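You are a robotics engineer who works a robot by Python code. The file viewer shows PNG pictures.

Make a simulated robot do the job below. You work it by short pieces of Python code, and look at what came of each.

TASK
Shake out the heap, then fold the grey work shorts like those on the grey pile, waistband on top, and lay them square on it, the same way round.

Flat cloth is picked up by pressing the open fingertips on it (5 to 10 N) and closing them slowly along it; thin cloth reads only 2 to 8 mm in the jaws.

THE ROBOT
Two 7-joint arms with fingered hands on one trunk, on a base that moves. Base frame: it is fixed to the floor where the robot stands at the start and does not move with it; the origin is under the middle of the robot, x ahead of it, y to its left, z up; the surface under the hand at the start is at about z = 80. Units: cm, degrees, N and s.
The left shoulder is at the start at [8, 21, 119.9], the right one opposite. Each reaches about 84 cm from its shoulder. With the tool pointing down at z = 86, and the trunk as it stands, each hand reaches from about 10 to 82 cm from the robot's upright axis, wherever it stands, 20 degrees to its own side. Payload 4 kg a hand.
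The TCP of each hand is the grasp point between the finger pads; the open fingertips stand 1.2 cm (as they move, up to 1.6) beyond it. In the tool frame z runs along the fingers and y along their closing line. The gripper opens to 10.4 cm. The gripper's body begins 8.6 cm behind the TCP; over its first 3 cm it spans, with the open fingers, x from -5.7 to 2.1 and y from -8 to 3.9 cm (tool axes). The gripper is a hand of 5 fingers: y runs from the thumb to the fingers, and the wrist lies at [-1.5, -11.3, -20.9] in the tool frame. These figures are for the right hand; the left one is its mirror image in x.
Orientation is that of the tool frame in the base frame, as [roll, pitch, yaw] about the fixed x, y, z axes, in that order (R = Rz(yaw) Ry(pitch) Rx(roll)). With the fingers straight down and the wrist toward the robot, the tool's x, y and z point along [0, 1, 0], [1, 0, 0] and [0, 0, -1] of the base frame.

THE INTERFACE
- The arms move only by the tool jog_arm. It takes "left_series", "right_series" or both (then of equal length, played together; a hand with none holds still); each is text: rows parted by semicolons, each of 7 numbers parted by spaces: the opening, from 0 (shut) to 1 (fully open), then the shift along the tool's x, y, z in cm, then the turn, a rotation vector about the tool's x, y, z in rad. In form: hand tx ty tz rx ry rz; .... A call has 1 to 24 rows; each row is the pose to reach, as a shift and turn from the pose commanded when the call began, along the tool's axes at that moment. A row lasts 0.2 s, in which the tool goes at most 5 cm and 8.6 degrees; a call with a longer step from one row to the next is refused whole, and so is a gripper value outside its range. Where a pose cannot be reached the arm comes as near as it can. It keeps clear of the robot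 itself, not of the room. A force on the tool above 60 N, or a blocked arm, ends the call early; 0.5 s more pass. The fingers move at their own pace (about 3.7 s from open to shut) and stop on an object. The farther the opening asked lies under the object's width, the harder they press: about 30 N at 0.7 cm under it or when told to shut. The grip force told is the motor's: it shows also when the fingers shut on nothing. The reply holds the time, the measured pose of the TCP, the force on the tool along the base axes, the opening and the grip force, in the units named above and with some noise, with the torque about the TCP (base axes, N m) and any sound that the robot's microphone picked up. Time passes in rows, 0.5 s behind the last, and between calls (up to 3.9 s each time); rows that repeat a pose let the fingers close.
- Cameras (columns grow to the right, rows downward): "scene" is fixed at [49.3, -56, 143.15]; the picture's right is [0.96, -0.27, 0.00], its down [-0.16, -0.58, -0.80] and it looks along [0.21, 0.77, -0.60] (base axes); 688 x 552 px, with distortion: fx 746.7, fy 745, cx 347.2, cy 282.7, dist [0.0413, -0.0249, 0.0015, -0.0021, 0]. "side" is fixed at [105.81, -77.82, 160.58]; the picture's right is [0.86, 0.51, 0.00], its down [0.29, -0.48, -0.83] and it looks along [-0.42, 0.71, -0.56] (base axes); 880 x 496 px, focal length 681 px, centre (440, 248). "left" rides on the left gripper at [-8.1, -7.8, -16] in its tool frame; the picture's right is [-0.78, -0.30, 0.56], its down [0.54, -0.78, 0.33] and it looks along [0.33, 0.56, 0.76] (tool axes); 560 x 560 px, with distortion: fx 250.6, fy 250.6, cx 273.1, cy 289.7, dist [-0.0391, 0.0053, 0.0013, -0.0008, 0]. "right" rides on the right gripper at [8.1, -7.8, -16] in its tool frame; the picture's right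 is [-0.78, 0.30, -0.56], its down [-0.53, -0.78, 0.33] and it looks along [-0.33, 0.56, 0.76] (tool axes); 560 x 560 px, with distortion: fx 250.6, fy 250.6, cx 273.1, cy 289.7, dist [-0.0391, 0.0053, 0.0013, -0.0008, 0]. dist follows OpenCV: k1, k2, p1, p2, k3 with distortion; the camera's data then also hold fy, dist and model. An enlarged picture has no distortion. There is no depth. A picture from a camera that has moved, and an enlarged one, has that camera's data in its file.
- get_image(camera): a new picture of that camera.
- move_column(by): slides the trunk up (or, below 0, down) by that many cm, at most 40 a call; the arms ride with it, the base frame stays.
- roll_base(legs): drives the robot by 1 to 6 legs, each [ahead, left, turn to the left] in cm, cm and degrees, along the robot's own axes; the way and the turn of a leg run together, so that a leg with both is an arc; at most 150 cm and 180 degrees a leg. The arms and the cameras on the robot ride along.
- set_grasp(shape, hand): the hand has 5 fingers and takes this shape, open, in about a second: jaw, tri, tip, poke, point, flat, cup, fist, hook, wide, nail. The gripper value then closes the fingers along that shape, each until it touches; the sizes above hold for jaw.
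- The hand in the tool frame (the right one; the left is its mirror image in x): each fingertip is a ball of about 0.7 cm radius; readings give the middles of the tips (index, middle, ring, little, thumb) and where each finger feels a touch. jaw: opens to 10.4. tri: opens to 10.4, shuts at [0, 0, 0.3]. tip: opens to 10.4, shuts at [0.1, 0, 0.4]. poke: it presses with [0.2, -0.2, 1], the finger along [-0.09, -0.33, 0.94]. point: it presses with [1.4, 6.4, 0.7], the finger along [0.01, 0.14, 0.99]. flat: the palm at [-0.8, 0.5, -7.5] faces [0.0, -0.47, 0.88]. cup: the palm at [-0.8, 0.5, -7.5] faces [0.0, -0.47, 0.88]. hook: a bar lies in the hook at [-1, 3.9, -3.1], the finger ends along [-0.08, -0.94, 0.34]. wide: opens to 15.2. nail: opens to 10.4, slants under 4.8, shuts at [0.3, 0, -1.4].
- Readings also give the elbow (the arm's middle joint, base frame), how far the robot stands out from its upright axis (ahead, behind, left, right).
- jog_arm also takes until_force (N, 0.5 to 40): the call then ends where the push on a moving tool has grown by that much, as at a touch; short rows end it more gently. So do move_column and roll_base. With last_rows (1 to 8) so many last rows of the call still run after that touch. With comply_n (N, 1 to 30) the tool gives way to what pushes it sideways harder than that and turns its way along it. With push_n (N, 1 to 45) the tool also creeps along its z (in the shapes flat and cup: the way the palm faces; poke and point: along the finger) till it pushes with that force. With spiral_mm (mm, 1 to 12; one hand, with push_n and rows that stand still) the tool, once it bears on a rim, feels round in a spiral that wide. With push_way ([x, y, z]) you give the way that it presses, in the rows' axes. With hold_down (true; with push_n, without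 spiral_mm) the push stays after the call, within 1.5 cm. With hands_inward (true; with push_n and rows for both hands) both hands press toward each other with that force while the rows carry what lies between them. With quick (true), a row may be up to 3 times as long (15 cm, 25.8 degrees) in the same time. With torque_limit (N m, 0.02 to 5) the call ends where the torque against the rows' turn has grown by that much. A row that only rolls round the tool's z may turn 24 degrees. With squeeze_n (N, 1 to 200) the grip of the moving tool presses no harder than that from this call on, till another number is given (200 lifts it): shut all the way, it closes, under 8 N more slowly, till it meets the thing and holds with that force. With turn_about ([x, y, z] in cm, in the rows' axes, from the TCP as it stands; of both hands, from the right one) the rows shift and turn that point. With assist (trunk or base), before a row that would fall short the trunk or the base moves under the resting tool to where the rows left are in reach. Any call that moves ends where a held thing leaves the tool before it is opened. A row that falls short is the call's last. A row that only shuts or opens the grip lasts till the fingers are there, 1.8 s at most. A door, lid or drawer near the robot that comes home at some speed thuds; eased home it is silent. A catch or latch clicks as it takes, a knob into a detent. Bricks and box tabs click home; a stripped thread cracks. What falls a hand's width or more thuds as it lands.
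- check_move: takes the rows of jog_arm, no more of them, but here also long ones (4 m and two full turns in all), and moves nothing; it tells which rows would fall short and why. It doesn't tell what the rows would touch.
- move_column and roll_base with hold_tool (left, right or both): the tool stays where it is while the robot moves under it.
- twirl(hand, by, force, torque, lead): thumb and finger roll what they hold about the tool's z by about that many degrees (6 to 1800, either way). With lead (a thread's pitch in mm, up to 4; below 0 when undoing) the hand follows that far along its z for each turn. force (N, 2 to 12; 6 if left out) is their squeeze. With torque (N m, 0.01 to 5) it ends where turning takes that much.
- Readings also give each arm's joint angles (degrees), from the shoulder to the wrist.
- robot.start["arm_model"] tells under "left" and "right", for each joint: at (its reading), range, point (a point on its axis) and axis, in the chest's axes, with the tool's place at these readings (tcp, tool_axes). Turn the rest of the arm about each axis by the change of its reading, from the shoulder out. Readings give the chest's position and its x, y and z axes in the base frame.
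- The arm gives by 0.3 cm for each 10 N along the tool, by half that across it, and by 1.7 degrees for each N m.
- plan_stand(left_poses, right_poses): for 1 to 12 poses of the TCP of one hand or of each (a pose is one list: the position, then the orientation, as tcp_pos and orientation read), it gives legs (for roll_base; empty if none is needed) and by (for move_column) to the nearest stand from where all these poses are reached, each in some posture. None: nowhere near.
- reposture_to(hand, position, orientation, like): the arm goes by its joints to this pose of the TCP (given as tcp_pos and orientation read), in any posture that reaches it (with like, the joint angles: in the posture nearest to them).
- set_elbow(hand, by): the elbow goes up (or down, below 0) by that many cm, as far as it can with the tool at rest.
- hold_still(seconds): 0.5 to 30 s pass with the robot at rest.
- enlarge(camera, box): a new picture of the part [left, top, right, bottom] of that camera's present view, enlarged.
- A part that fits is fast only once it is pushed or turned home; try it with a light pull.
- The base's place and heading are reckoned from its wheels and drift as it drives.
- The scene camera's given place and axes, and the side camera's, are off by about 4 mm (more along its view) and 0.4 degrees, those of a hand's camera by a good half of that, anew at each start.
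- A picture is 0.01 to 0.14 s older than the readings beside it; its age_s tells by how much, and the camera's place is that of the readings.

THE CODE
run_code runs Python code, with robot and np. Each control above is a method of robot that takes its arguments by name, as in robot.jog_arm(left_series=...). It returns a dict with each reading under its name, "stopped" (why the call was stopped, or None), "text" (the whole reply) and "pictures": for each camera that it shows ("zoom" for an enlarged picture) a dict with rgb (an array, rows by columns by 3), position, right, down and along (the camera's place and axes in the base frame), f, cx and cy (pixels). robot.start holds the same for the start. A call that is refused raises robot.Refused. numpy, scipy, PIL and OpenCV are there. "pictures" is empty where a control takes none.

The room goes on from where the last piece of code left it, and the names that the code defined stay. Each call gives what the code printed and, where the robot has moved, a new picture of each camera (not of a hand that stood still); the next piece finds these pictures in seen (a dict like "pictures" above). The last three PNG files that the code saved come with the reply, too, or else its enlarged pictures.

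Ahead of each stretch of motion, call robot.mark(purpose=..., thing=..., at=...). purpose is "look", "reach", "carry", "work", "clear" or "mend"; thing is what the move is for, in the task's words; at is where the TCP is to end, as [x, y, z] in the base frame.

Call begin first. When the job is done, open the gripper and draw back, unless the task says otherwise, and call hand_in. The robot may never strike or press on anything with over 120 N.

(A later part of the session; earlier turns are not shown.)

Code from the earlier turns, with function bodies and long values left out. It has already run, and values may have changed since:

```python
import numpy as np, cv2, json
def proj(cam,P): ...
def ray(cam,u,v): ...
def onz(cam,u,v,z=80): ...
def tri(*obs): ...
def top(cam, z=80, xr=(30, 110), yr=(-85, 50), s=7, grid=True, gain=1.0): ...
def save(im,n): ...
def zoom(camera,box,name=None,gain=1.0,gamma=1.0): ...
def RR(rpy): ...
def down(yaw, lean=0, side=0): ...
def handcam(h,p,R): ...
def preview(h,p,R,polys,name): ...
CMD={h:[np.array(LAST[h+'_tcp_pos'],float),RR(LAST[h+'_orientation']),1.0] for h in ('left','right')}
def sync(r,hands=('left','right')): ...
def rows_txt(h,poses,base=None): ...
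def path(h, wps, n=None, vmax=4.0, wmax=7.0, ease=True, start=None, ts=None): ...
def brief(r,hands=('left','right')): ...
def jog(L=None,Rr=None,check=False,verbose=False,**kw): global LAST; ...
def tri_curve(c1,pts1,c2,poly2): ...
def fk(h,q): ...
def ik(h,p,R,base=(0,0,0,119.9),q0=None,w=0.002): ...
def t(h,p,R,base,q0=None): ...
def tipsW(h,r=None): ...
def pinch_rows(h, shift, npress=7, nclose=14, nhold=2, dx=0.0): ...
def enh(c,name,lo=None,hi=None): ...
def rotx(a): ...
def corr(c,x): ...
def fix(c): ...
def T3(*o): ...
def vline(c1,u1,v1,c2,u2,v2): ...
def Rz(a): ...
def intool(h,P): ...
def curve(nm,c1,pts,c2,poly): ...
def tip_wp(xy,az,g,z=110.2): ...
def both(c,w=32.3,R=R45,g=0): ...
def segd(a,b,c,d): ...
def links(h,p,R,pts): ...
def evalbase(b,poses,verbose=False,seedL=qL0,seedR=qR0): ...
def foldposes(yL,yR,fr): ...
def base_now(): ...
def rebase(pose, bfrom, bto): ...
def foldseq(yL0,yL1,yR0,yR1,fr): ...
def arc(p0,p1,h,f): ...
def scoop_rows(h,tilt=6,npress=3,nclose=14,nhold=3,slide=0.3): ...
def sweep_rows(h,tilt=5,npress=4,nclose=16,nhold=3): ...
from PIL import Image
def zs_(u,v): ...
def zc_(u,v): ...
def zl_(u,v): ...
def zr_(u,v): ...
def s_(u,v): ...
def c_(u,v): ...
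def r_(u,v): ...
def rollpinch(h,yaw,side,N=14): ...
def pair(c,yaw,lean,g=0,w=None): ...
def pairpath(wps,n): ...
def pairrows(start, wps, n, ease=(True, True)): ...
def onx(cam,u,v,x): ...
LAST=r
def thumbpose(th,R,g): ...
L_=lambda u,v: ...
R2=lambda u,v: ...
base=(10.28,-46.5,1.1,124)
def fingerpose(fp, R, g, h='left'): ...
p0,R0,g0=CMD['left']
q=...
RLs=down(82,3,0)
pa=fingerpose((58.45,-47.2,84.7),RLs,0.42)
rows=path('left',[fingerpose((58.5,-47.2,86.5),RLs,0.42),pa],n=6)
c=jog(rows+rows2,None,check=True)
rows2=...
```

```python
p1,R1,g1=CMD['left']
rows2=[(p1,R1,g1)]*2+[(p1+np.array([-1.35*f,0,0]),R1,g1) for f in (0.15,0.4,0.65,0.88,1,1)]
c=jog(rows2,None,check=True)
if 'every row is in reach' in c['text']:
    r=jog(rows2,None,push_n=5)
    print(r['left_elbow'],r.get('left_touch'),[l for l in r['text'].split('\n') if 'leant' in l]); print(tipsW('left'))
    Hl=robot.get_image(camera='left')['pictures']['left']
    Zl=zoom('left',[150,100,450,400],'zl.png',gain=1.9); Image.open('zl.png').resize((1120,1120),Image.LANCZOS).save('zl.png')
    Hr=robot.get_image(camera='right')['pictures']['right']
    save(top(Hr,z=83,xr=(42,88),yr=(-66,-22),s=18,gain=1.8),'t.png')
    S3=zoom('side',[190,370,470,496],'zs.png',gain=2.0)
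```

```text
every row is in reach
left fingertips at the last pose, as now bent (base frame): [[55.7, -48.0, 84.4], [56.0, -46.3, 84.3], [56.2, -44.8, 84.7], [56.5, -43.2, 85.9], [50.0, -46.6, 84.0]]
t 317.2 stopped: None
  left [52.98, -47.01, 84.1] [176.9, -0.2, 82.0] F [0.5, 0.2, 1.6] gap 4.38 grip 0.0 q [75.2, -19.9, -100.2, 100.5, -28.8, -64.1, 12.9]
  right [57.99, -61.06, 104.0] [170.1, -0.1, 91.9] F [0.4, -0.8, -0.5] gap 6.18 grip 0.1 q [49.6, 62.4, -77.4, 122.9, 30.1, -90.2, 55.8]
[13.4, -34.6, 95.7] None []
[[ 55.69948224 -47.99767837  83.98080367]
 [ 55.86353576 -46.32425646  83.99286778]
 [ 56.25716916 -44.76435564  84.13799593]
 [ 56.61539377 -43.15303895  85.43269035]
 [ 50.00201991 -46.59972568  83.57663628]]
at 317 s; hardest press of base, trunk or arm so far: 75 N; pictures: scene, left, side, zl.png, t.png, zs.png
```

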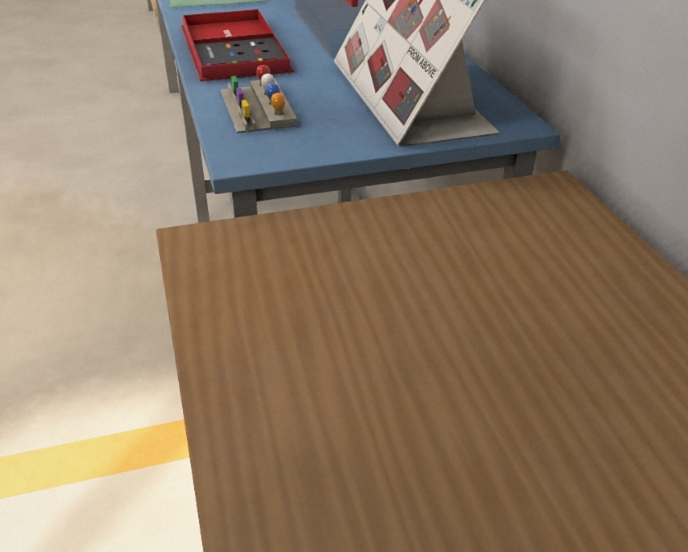

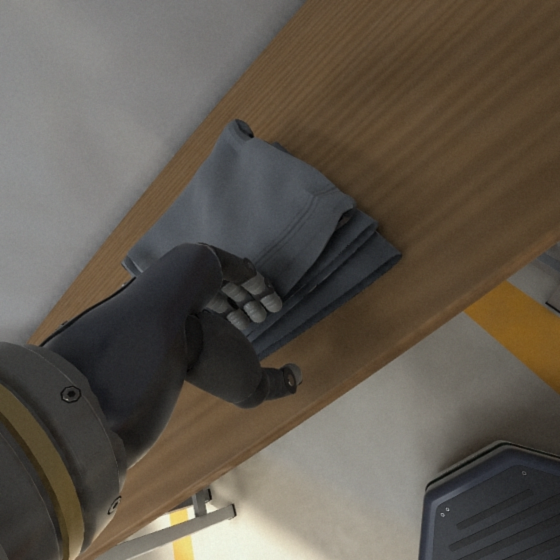

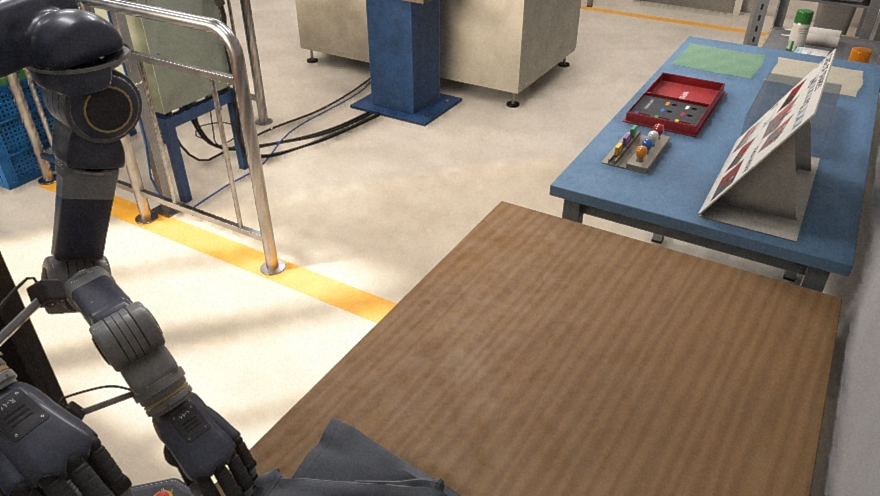

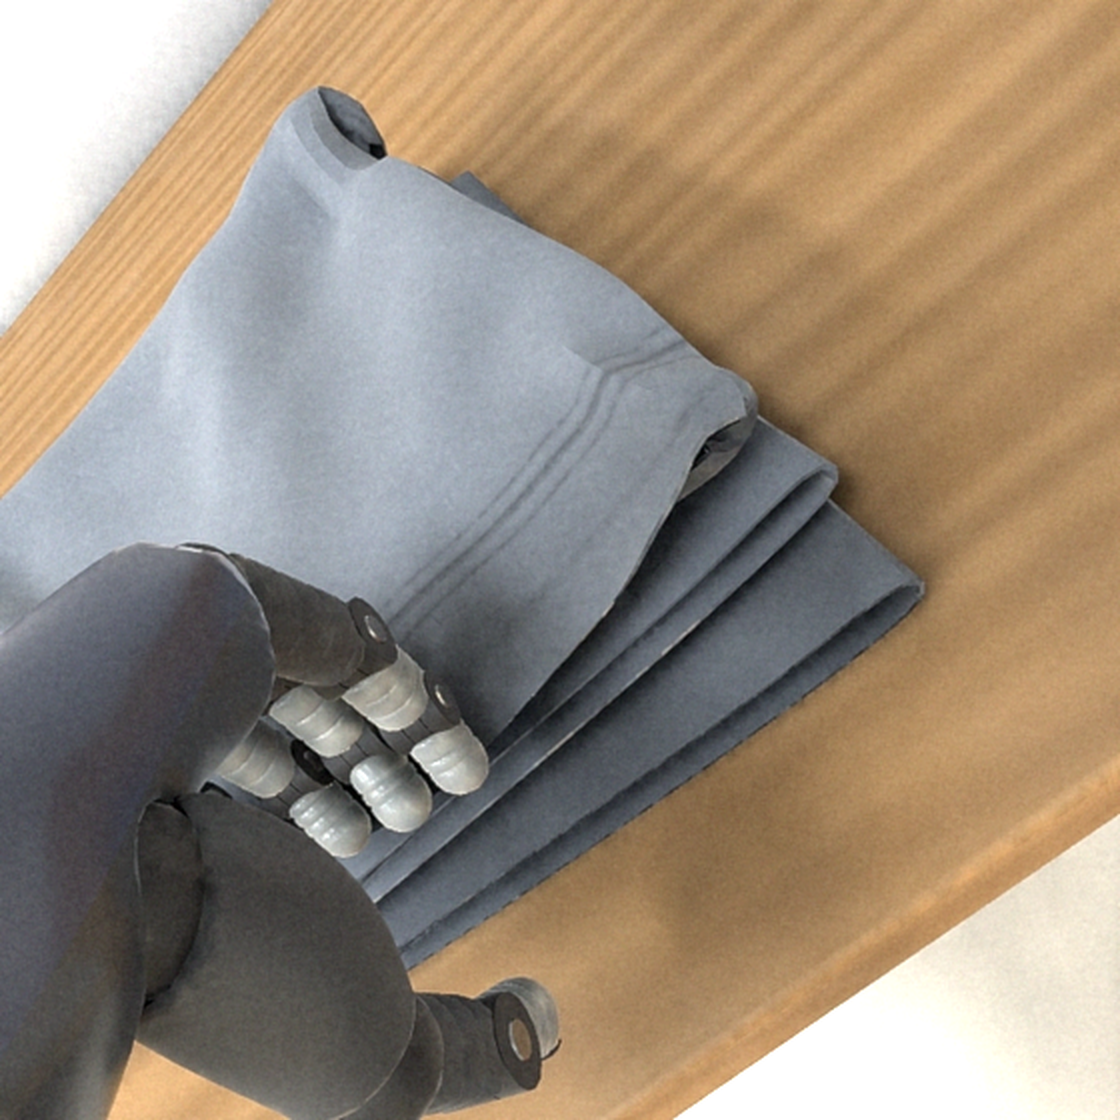

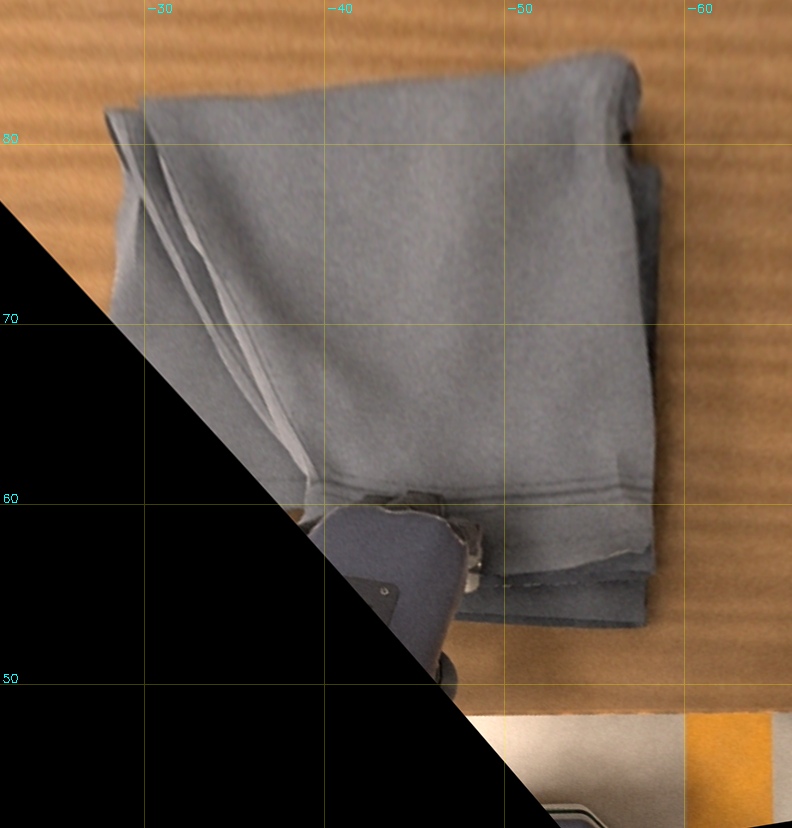

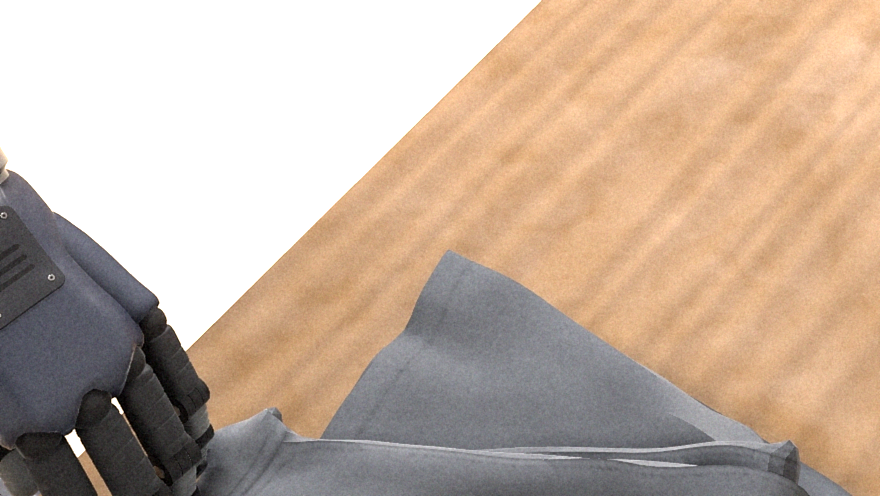

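```python
base=(10.28,-46.5,1.1,124)
for yaw,lean,g in ((92,-20,1.0),(100,-20,1.0),(92,-14,1.0),(100,-14,1.0),(92,-10,1.0)):
    Rp=down(yaw,lean,0)
    for b_ in (base,(10.28,-46.5,1.1,114),(16,-46.5,1.1,124)):
        P_=fingerpose((84.6,-47.5,82.5),Rp,g,'right')
        q,e_,pts_=ik('right',P_[0],Rp,b_,[9,64,-64,40,50,-64,24])
        print(yaw,lean,b_,'err',round(e_,2),np.round(q),'tcp',np.round(P_[0],1),'thumb',np.round(P_[0]+Rp.apply([0,-6,0.2]),1))
```

```text
92 -20 (10.28, -46.5, 1.1, 124) err 1.58 [-16.  74. -61.   2.  54. -56.  19.] tcp [ 79.2 -47.4  84.9] thumb [ 73.5 -47.6  86.8]
92 -20 (10.28, -46.5, 1.1, 114) err 0.39 [-16.  84. -60.   2.  55. -68.  18.] tcp [ 79.2 -47.4  84.9] thumb [ 73.5 -47.6  86.8]
92 -20 (16, -46.5, 1.1, 124) err 0.0 [ -4.  67. -65.  29.  49. -67.  33.] tcp [ 79.2 -47.4  84.9] thumb [ 73.5 -47.6  86.8]
100 -20 (10.28, -46.5, 1.1, 124) err 1.53 [-15.  74. -59.   2.  56. -55.   9.] tcp [ 79.3 -48.2  84.9] thumb [ 73.6 -49.2  86.8]
100 -20 (10.28, -46.5, 1.1, 114) err 0.35 [-15.  84. -58.   2.  56. -68.   8.] tcp [ 79.3 -48.2  84.9] thumb [ 73.6 -49.2  86.8]
100 -20 (16, -46.5, 1.1, 124) err 0.0 [ -3.  67. -65.  30.  51. -66.  23.] tcp [ 79.3 -48.2  84.9] thumb [ 73.6 -49.2  86.8]
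92 -14 (10.28, -46.5, 1.1, 124) err 0.09 [-16.  73. -61.   2.  53. -52.  21.] tcp [ 79.  -47.4  84.3] thumb [ 73.1 -47.7  85.6]
92 -14 (10.28, -46.5, 1.1, 114) err 0.0 [ -7.  78. -63.  22.  50. -68.  28.] tcp [ 79.  -47.4  84.3] thumb [ 73.1 -47.7  85.6]
92 -14 (16, -46.5, 1.1, 124) err 0.0 [  0.  63. -68.  41.  42. -65.  40.] tcp [ 79.  -47.4  84.3] thumb [ 73.1 -47.7  85.6]
100 -14 (10.28, -46.5, 1.1, 124) err 0.01 [-15.  73. -59.   3.  55. -52.  10.] tcp [ 79.  -48.2  84.3] thumb [ 73.3 -49.2  85.6]
100 -14 (10.28, -46.5, 1.1, 114) err 0.0 [ -5.  78. -62.  24.  53. -67.  18.] tcp [ 79.  -48.2  84.3] thumb [ 73.3 -49.2  85.6]
100 -14 (16, -46.5, 1.1, 124) err 0.0 [  3.  63. -68.  41.  45. -63.  30.] tcp [ 79.  -48.2  84.3] thumb [ 73.3 -49.2  85.6]
92 -10 (10.28, -46.5, 1.1, 124) err 0.0 [-10.  69. -65.  17.  47. -53.  31.] tcp [ 78.9 -47.4  83.9] thumb [ 72.9 -47.7  84.8]
92 -10 (10.28, -46.5, 1.1, 114) err 0.0 [ -3.  75. -65.  32.  46. -67.  34.] tcp [ 78.9 -47.4  83.9] thumb [ 72.9 -47.7  84.8]
92 -10 (16, -46.5, 1.1, 124) err 0.0 [  3.  61. -69.  46.  37. -63.  44.] tcp [ 78.9 -47.4  83.9] thumb [ 72.9 -47.7  84.8]
at 317 s; hardest press of base, trunk or arm so far: 75 N; pictures: none, as the robot has not moved
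```

```python
robot.mark(purpose="mend",thing="top pair of the grey pile",at=[79.3,-47.4,84.9])
p0,R0,g0=CMD['left']
rowsL=path('left',[(p0+np.array([-0.2,0.3,4.0]),down(82,5,0),0.45),(np.array([51,-38,95.]),down(80,10,0),0.55),(np.array([49,-27,101.]),down(76,14,0),0.6)],n=13)
rowsR=[tuple(CMD['right'])]*6+path('right',[(np.array([66,-54,101.]),down(92,-4,0),0.85),(np.array([72.3,-47.6,94.]),down(92,-17,0),1.0)],n=12)
rowsL+=[rowsL[-1]]*(len(rowsR)-len(rowsL))
qL=LAST['left_joint angles']; qR=LAST['right_joint angles']
for a,b in list(zip(rowsL,rowsR))[::2]:
    qL,e1,pl=ik('left',a[0],a[1],base,qL); qR,e2,pr=ik('right',b[0],b[1],base,qR)
    print(np.round(a[0]),np.round(qL),np.round(pl[3]),'|',np.round(b[0]),np.round(qR),np.round(pr[3]))
c=jog(rowsL,rowsR,check=True)
```

```text
[ 53. -47.  85.] [  76.  -21. -101.  101.  -29.  -65.   12.] [ 13. -35.  96.] | [ 58. -61. 104.] [ 50.  62. -78. 123.  30. -89.  55.] [ 34. -89. 110.]
[ 53. -46.  89.] [  77.  -23. -103.  107.  -30.  -69.    9.] [ 13. -36.  96.] | [ 58. -61. 104.] [ 50.  62. -78. 123.  30. -89.  55.] [ 34. -89. 110.]
[ 52. -43.  92.] [  75.  -18. -100.  117.  -24.  -74.    5.] [ 13. -33.  95.] | [ 58. -61. 104.] [ 50.  62. -78. 123.  30. -89.  55.] [ 34. -89. 110.]
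[ 51. -38.  95.] [ 69. -13. -88. 126. -15. -78.  -1.] [ 13. -31.  95.] | [ 58. -61. 104.] [ 49.  63. -77. 121.  31. -90.  55.] [ 35. -88. 110.]
[ 50. -34.  98.] [ 73.  -9. -82. 133.  -3. -84.  -8.] [ 14. -29.  94.] | [ 61. -58. 103.] [ 39.  66. -74. 110.  35. -90.  55.] [ 38. -86. 111.]
[ 49. -29. 100.] [ 78.   2. -76. 138.  14. -89.  -9.] [ 16. -24.  94.] | [ 65. -55. 102.] [ 30.  68. -72.  96.  39. -89.  53.] [ 42. -82. 112.]
[ 49. -27. 101.] [ 80.   7. -71. 138.  23. -91. -10.] [ 16. -22.  94.] | [ 67. -53. 100.] [ 22.  70. -70.  83.  43. -87.  50.] [ 44. -79. 113.]
[ 49. -27. 101.] [ 80.   7. -71. 138.  23. -91. -10.] [ 16. -22.  94.] | [ 70. -50.  97.] [ 13.  71. -69.  67.  46. -83.  46.] [ 45. -75. 114.]
[ 49. -27. 101.] [ 80.   7. -71. 138.  23. -91. -10.] [ 16. -22.  94.] | [ 72. -48.  94.] [  5.  72. -68.  52.  49. -80.  41.] [ 46. -71. 114.]
every row is in reach
left fingertips at the last pose, as now bent (base frame): [[51.5, -28.2, 101.3], [51.9, -26.6, 101.3], [52.4, -25.0, 101.5], [52.6, -23.4, 102.8], [46.2, -26.3, 99.9]]
right fingertips at the last pose, as now bent (base frame): [[75.8, -46.9, 92.5], [75.9, -48.6, 92.5], [76.0, -50.3, 92.9], [76.7, -51.6, 93.9], [68.5, -47.7, 94.8]]
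at 317 s; hardest press of base, trunk or arm so far: 75 N; pictures: scene, side
```

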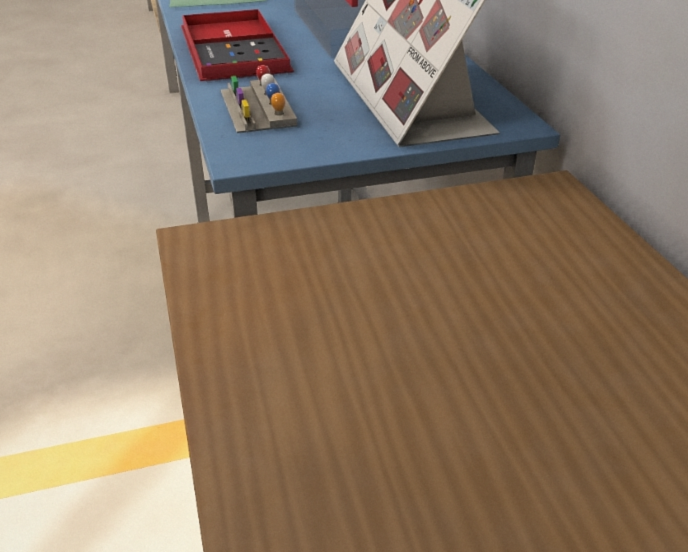

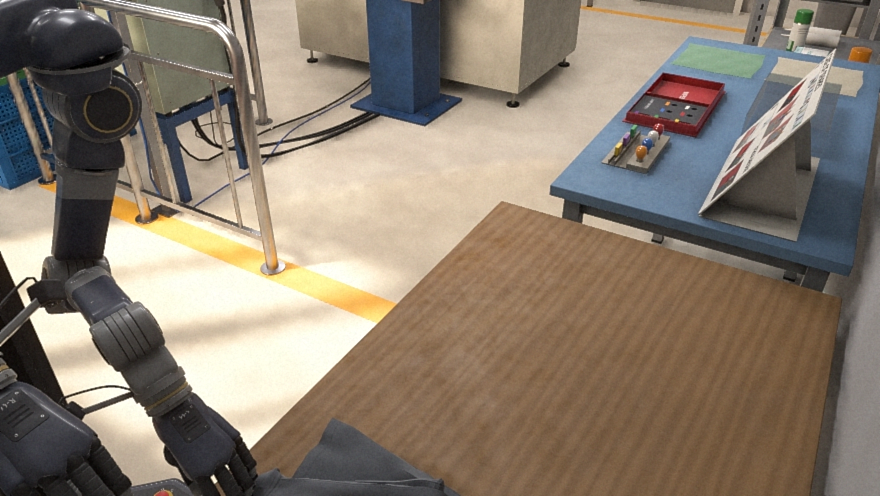

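```python
r=jog(rowsL,rowsR)
print(r['left_elbow'],r['right_elbow'],[l for l in r['text'].split('\n') if 'leant' in l])
if not r['stopped']:
    r=robot.roll_base(legs=[[7,0,0]]); LAST=r; sync(r); brief(r); print(r['robot x, y, heading'])
Hl=robot.get_image(camera='left')['pictures']['left']; Hr=robot.get_image(camera='right')['pictures']['right']
a=top(Hl,z=82.3,xr=(44,90),yr=(-66,-22),s=15,gain=1.8); b=top(Hr,z=82.3,xr=(44,90),yr=(-66,-22),s=15,gain=1.8)
save(np.hstack([a,b]),'t.png'); print(tipsW('right'))
```

```text
t 321.8 stopped: None
  left [48.95, -26.9, 100.87] [166.1, 0.3, 76.2] F [0.3, 0.4, 0.7] gap 6.15 grip 0.0 q [74.1, 3.2, -62.1, 139.2, 22.5, -91.9, -14.4]
  right [72.32, -47.53, 93.98] [-163.1, 0.0, 92.1] F [0.6, 1.8, -0.8] gap 9.75 grip 0.1 q [3.7, 72.1, -67.7, 50.0, 48.9, -79.2, 41.2]
[16.2, -24.3, 94.1] [46.5, -70.7, 114.1] []
t 323.9 stopped: None
  left [55.92, -26.79, 100.91] [166.0, 0.3, 76.3] F [1.1, 0.3, 0.0] gap 6.15 grip 0.0 q [74.0, 3.4, -62.2, 139.2, 22.5, -91.9, -14.1]
  right [79.28, -47.39, 93.99] [-163.1, 0.0, 92.3] F [1.6, 1.7, 1.3] gap 9.75 grip 0.0 q [3.9, 72.1, -67.7, 50.3, 48.9, -79.2, 41.2]
[16.9, -46.7, 1.0]
[[ 84.69264944 -46.57212179  91.98151768]
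 [ 84.85911239 -48.19675014  91.86718131]
 [ 85.00255185 -50.03247253  92.33723285]
 [ 85.47882992 -51.44449617  94.16426553]
 [ 73.51273374 -47.5515809   95.60692037]]
at 325 s; hardest press of base, trunk or arm so far: 75 N; pictures: scene, right, left, side, t.png
```

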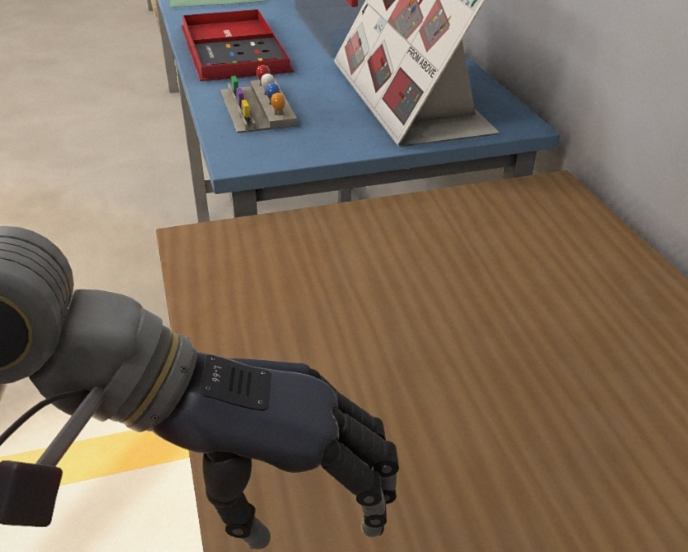

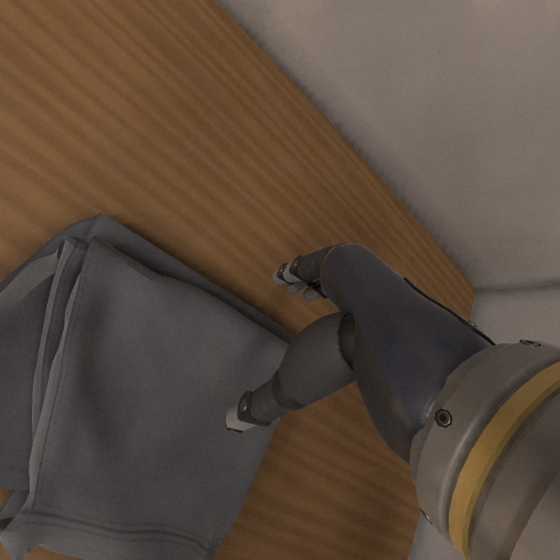

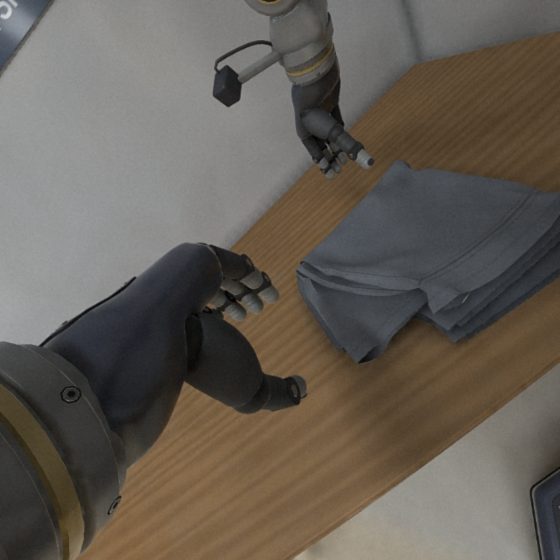

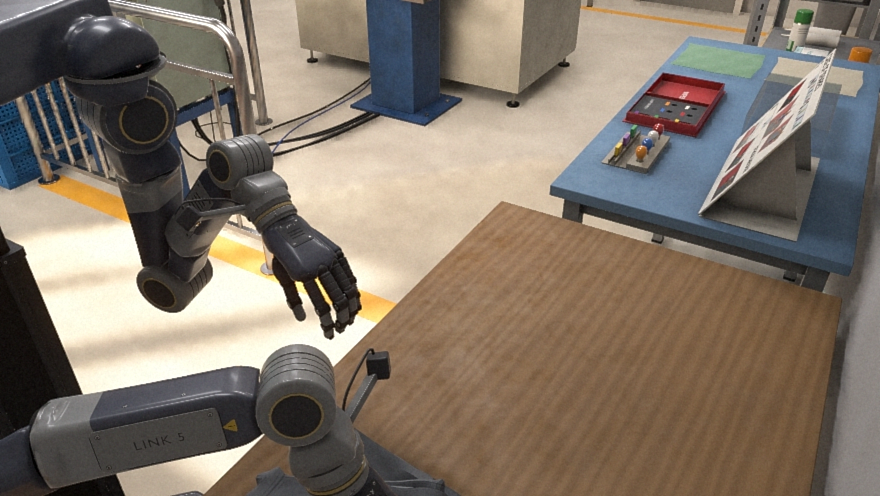

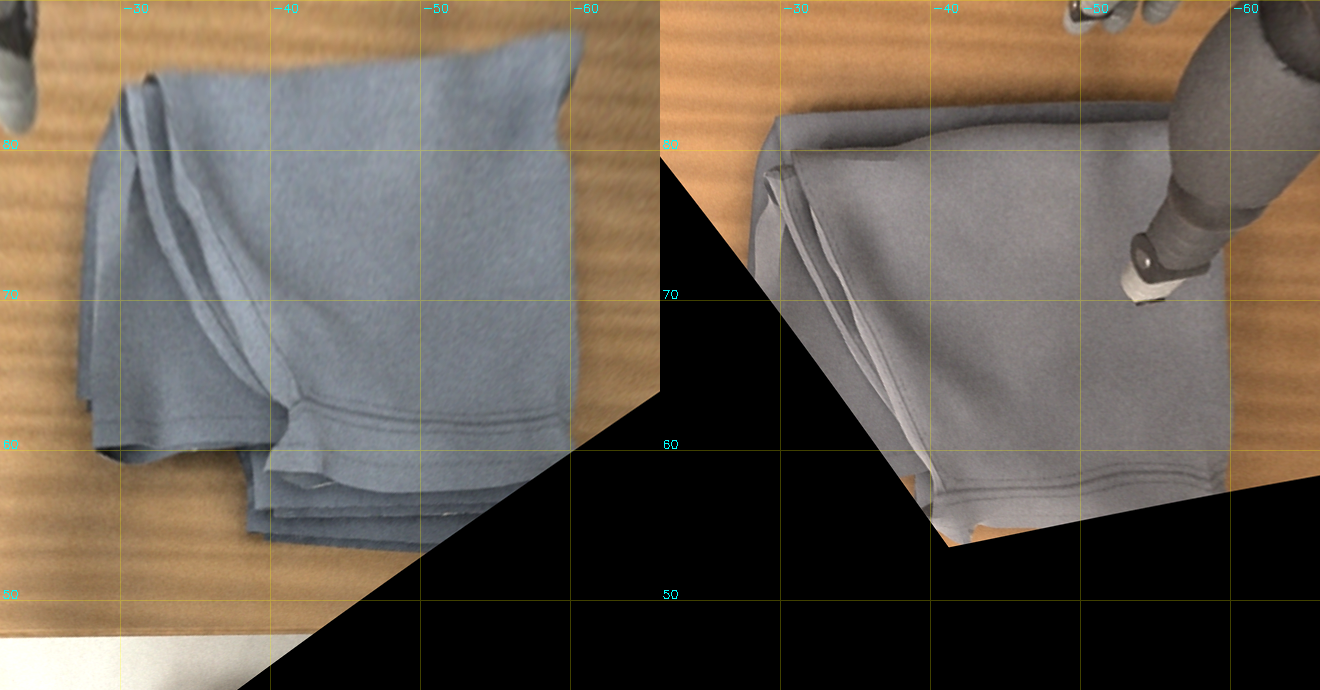

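```python
Rp=down(88,-21,0)
P0=fingerpose((84.9,-48.3,82.5),Rp,1.0,'right')
rows=path('right',[(P0[0]+np.array([0,0,3.5]),Rp,1.0),P0],n=8)
rows+=[(P0[0]+np.array([-4.1*f,0,0]),Rp,1.0) for f in (0.06,0.18,0.32,0.46,0.6,0.73,0.85,0.94,0.99,1.0)]
c=jog(None,rows,check=True)
if 'every row is in reach' in c['text']:
    r=jog(None,rows); print(tipsW('right'),r.get('right_touch'))
    Hl=robot.get_image(camera='left')['pictures']['left']; Hr=robot.get_image(camera='right')['pictures']['right']
    a=top(Hl,z=82.3,xr=(44,90),yr=(-66,-22),s=15,gain=1.8); b=top(Hr,z=82.3,xr=(44,90),yr=(-66,-22),s=15,gain=1.8)
    save(np.hstack([a,b]),'t.png')
    Zl=zoom('left',[290,130,560,400],'zl.png',gain=1.9); Image.open('zl.png').resize((1120,1120),Image.LANCZOS).save('zl.png')
```

```text
every row is in reach
right fingertips at the last pose, as now bent (base frame): [[80.8, -47.4, 82.6], [80.8, -49.1, 82.5], [80.9, -50.8, 82.9], [81.3, -52.4, 84.7], [69.9, -47.6, 87.0]]
t 331.7 stopped: None
  left [55.95, -26.79, 100.88] [166.1, 0.3, 76.3] F [0.6, 0.2, -0.1] gap 6.15 grip 0.0 q [74.0, 3.5, -62.2, 139.2, 22.5, -91.9, -14.0]
  right [75.58, -47.93, 84.98] [-159.0, -0.1, 88.0] F [4.5, 0.0, -2.7] gap 9.57 grip 0.0 q [5.1, 62.3, -70.5, 51.1, 45.0, -75.2, 47.2]
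[[ 80.88145234 -47.51058797  82.58868307]
 [ 80.78780097 -49.26824097  82.50158918]
 [ 81.0220249  -50.90790818  82.78324607]
 [ 81.45442239 -52.43730433  84.71510523]
 [ 69.94701998 -47.66678634  87.00537765]] [[0.66, 5.36, 0.6], [-1.08, 5.28, 0.64], None, None, None]
at 334 s; hardest press of base, trunk or arm so far: 75 N; pictures: scene, right, side, t.png, zl.png
```

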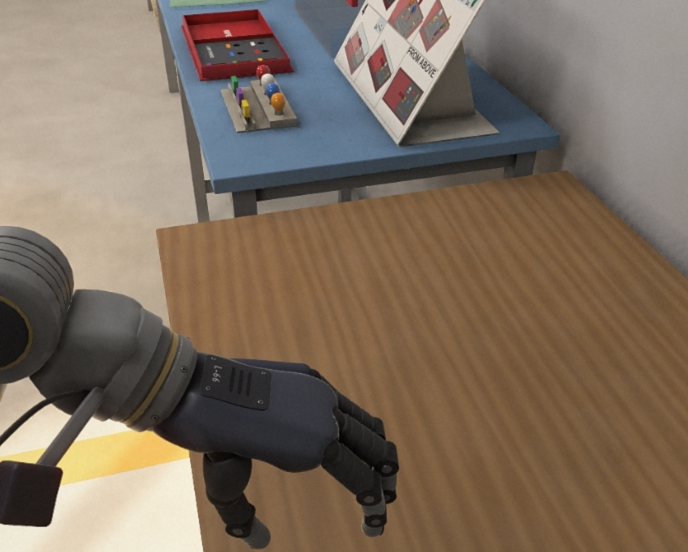

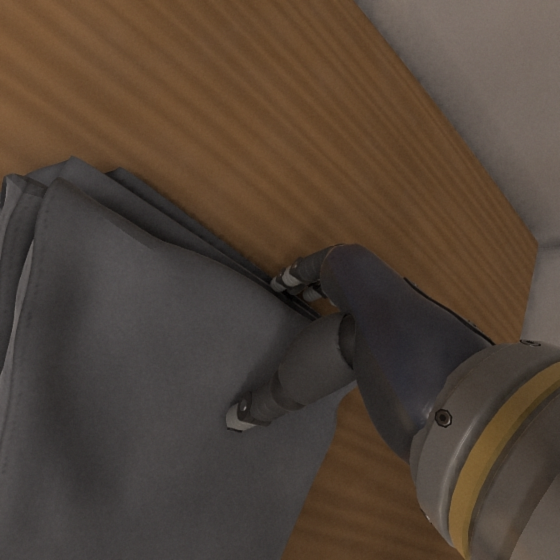

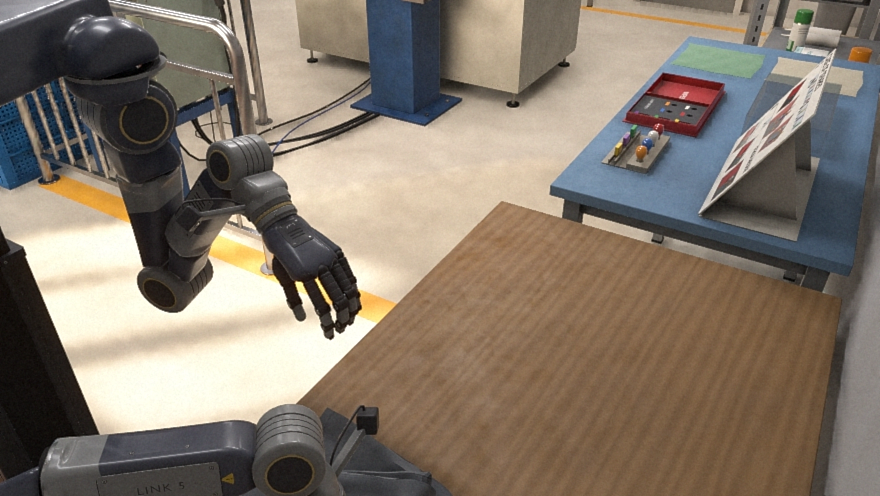

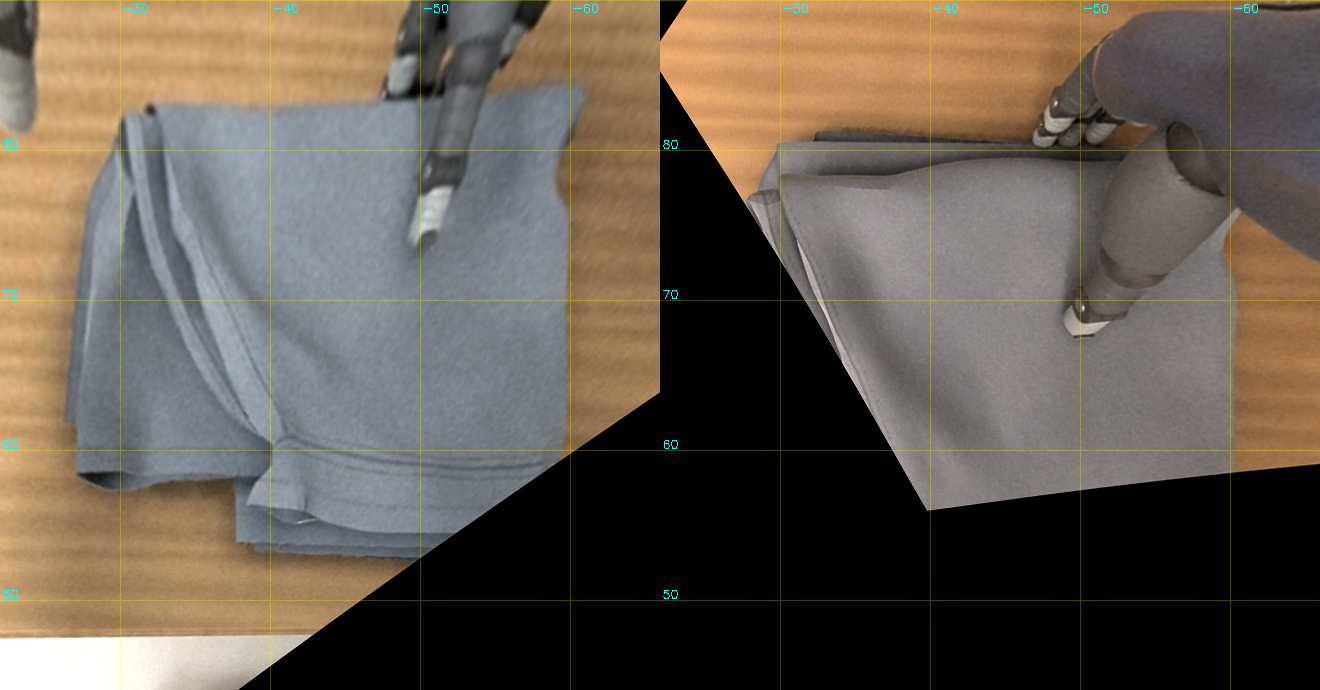

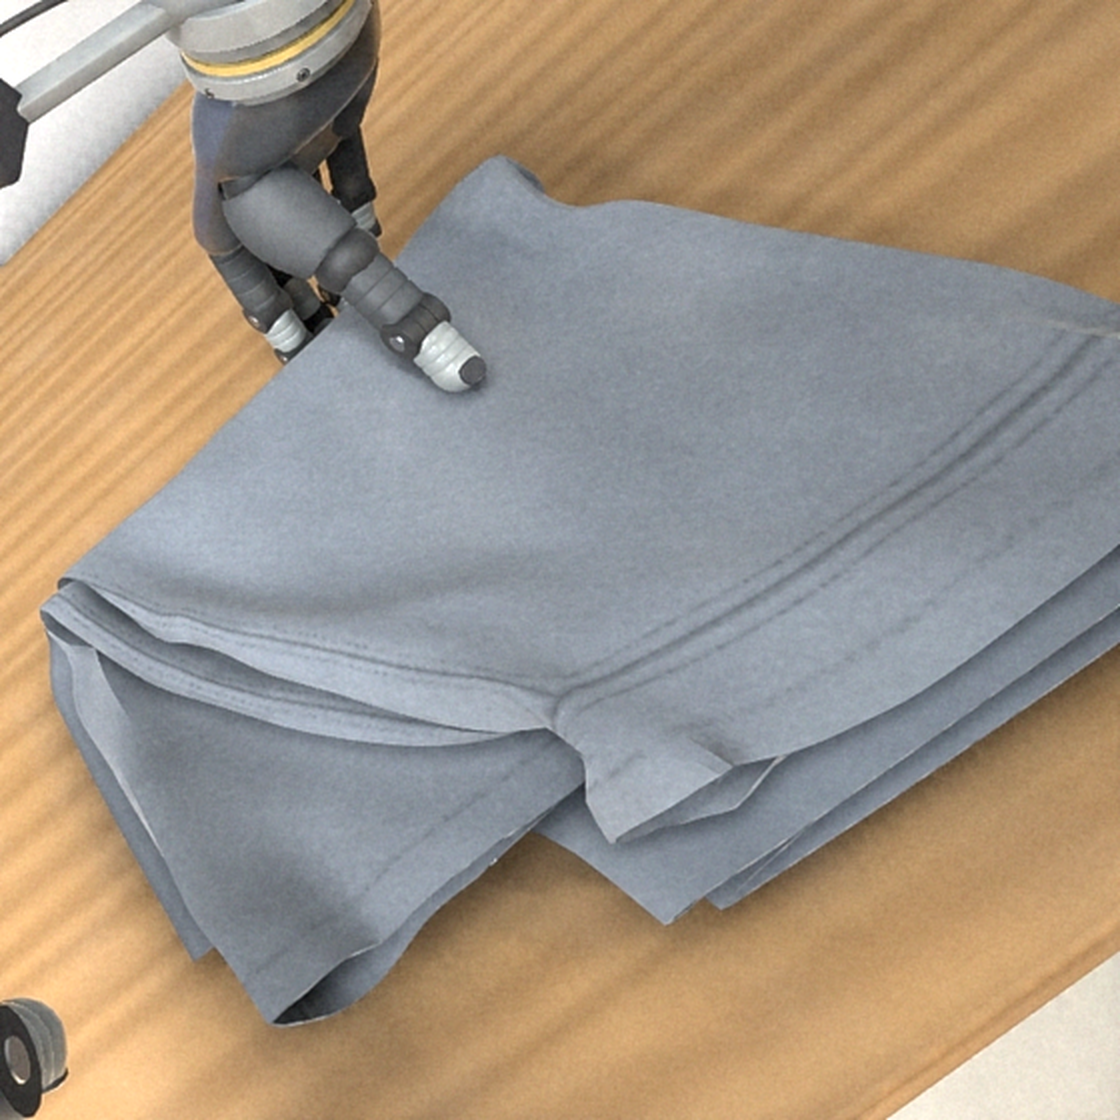

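```python
robot.mark(purpose="clear",thing="grey pile with the folded shorts",at=[62.0,-59.0,103.0])
p0,R0,g0=CMD['right']
rows=path('right',[(p0+np.array([1.0,0,1.2]),Rp,1.0),(p0+np.array([1.0,-0.3,7.0]),down(88,-16,0),1.0),(np.array([71,-53,99.5]),down(90,-3,0),0.9),(np.array([62,-59,103.]),down(92,10,0),0.8)],n=16)
base=(16.9,-46.7,1.0,124); q=LAST['right_joint angles']
for x in rows[::3]:
    q,e_,pts_=ik('right',x[0],x[1],base,q); print(np.round(x[0],1),np.round(q),np.round(pts_[3],1))
c=jog(None,rows,check=True)
if 'every row is in reach' in c['text']:
    r=jog(None,rows); print(r['right_elbow'],[l for l in r['text'].split('\n') if 'leant' in l or 'stops' in l])
    Hl=robot.get_image(camera='left')['pictures']['left']; Hr=robot.get_image(camera='right')['pictures']['right']
    a=top(Hl,z=84,xr=(44,88),yr=(-66,-22),s=15,gain=1.8); b=top(Hr,z=84,xr=(44,88),yr=(-66,-22),s=15,gain=1.8)
    save(np.hstack([a,b]),'t.png')
    Zl=zoom('left',[290,130,560,400],'zl.png',gain=1.9); Image.open('zl.png').resize((1120,1120),Image.LANCZOS).save('zl.png')
    Zr=zoom('right',[0,170,300,470],'zr.png',gain=1.8); Image.open('zr.png').resize((1120,1120),Image.LANCZOS).save('zr.png')
```

```text
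[ 75.9 -47.9  85.4] [  3.  64. -70.  47.  46. -74.  45.] [ 51.4 -70.4 110.1]
[ 76.5 -48.1  91. ] [  6.  67. -69.  56.  45. -80.  49.] [ 52.  -72.  111.7]
[ 74.6 -50.   96.2] [ 15.  67. -70.  75.  40. -85.  54.] [ 51.1 -76.  111.9]
[ 70.4 -53.5  99.9] [ 27.  65. -73.  96.  35. -90.  58.] [ 48.5 -81.  111. ]
[ 65.7 -56.7 102.2] [ 38.  63. -76. 114.  30. -93.  60.] [ 44.9 -85.  109.9]
[ 62. -59. 103.] [ 47.  60. -81. 127.  26. -94.  61.] [ 41.4 -87.6 108.9]
every row is in reach
right fingertips at the last pose, as now bent (base frame): [[67.0, -58.2, 103.4], [67.9, -59.9, 103.6], [68.0, -61.6, 104.0], [67.4, -63.1, 105.8], [56.1, -59.2, 101.7]]
t 339.7 stopped: None
  left [55.93, -26.83, 100.88] [166.1, 0.2, 76.4] F [0.8, 1.7, 0.1] gap 6.15 grip 0.1 q [73.9, 3.5, -62.2, 138.9, 22.4, -91.7, -14.0]
  right [61.95, -59.04, 103.0] [170.0, -0.1, 92.1] F [-0.8, 2.5, -1.1] gap 8.22 grip 0.1 q [48.3, 60.7, -82.0, 128.1, 25.7, -93.9, 61.4]
[41.5, -87.9, 109.2] ['stops so far: 1']
at 340 s; hardest press of base, trunk or arm so far: 75 N; pictures: scene, right, side, t.png, zl.png, zr.png
```

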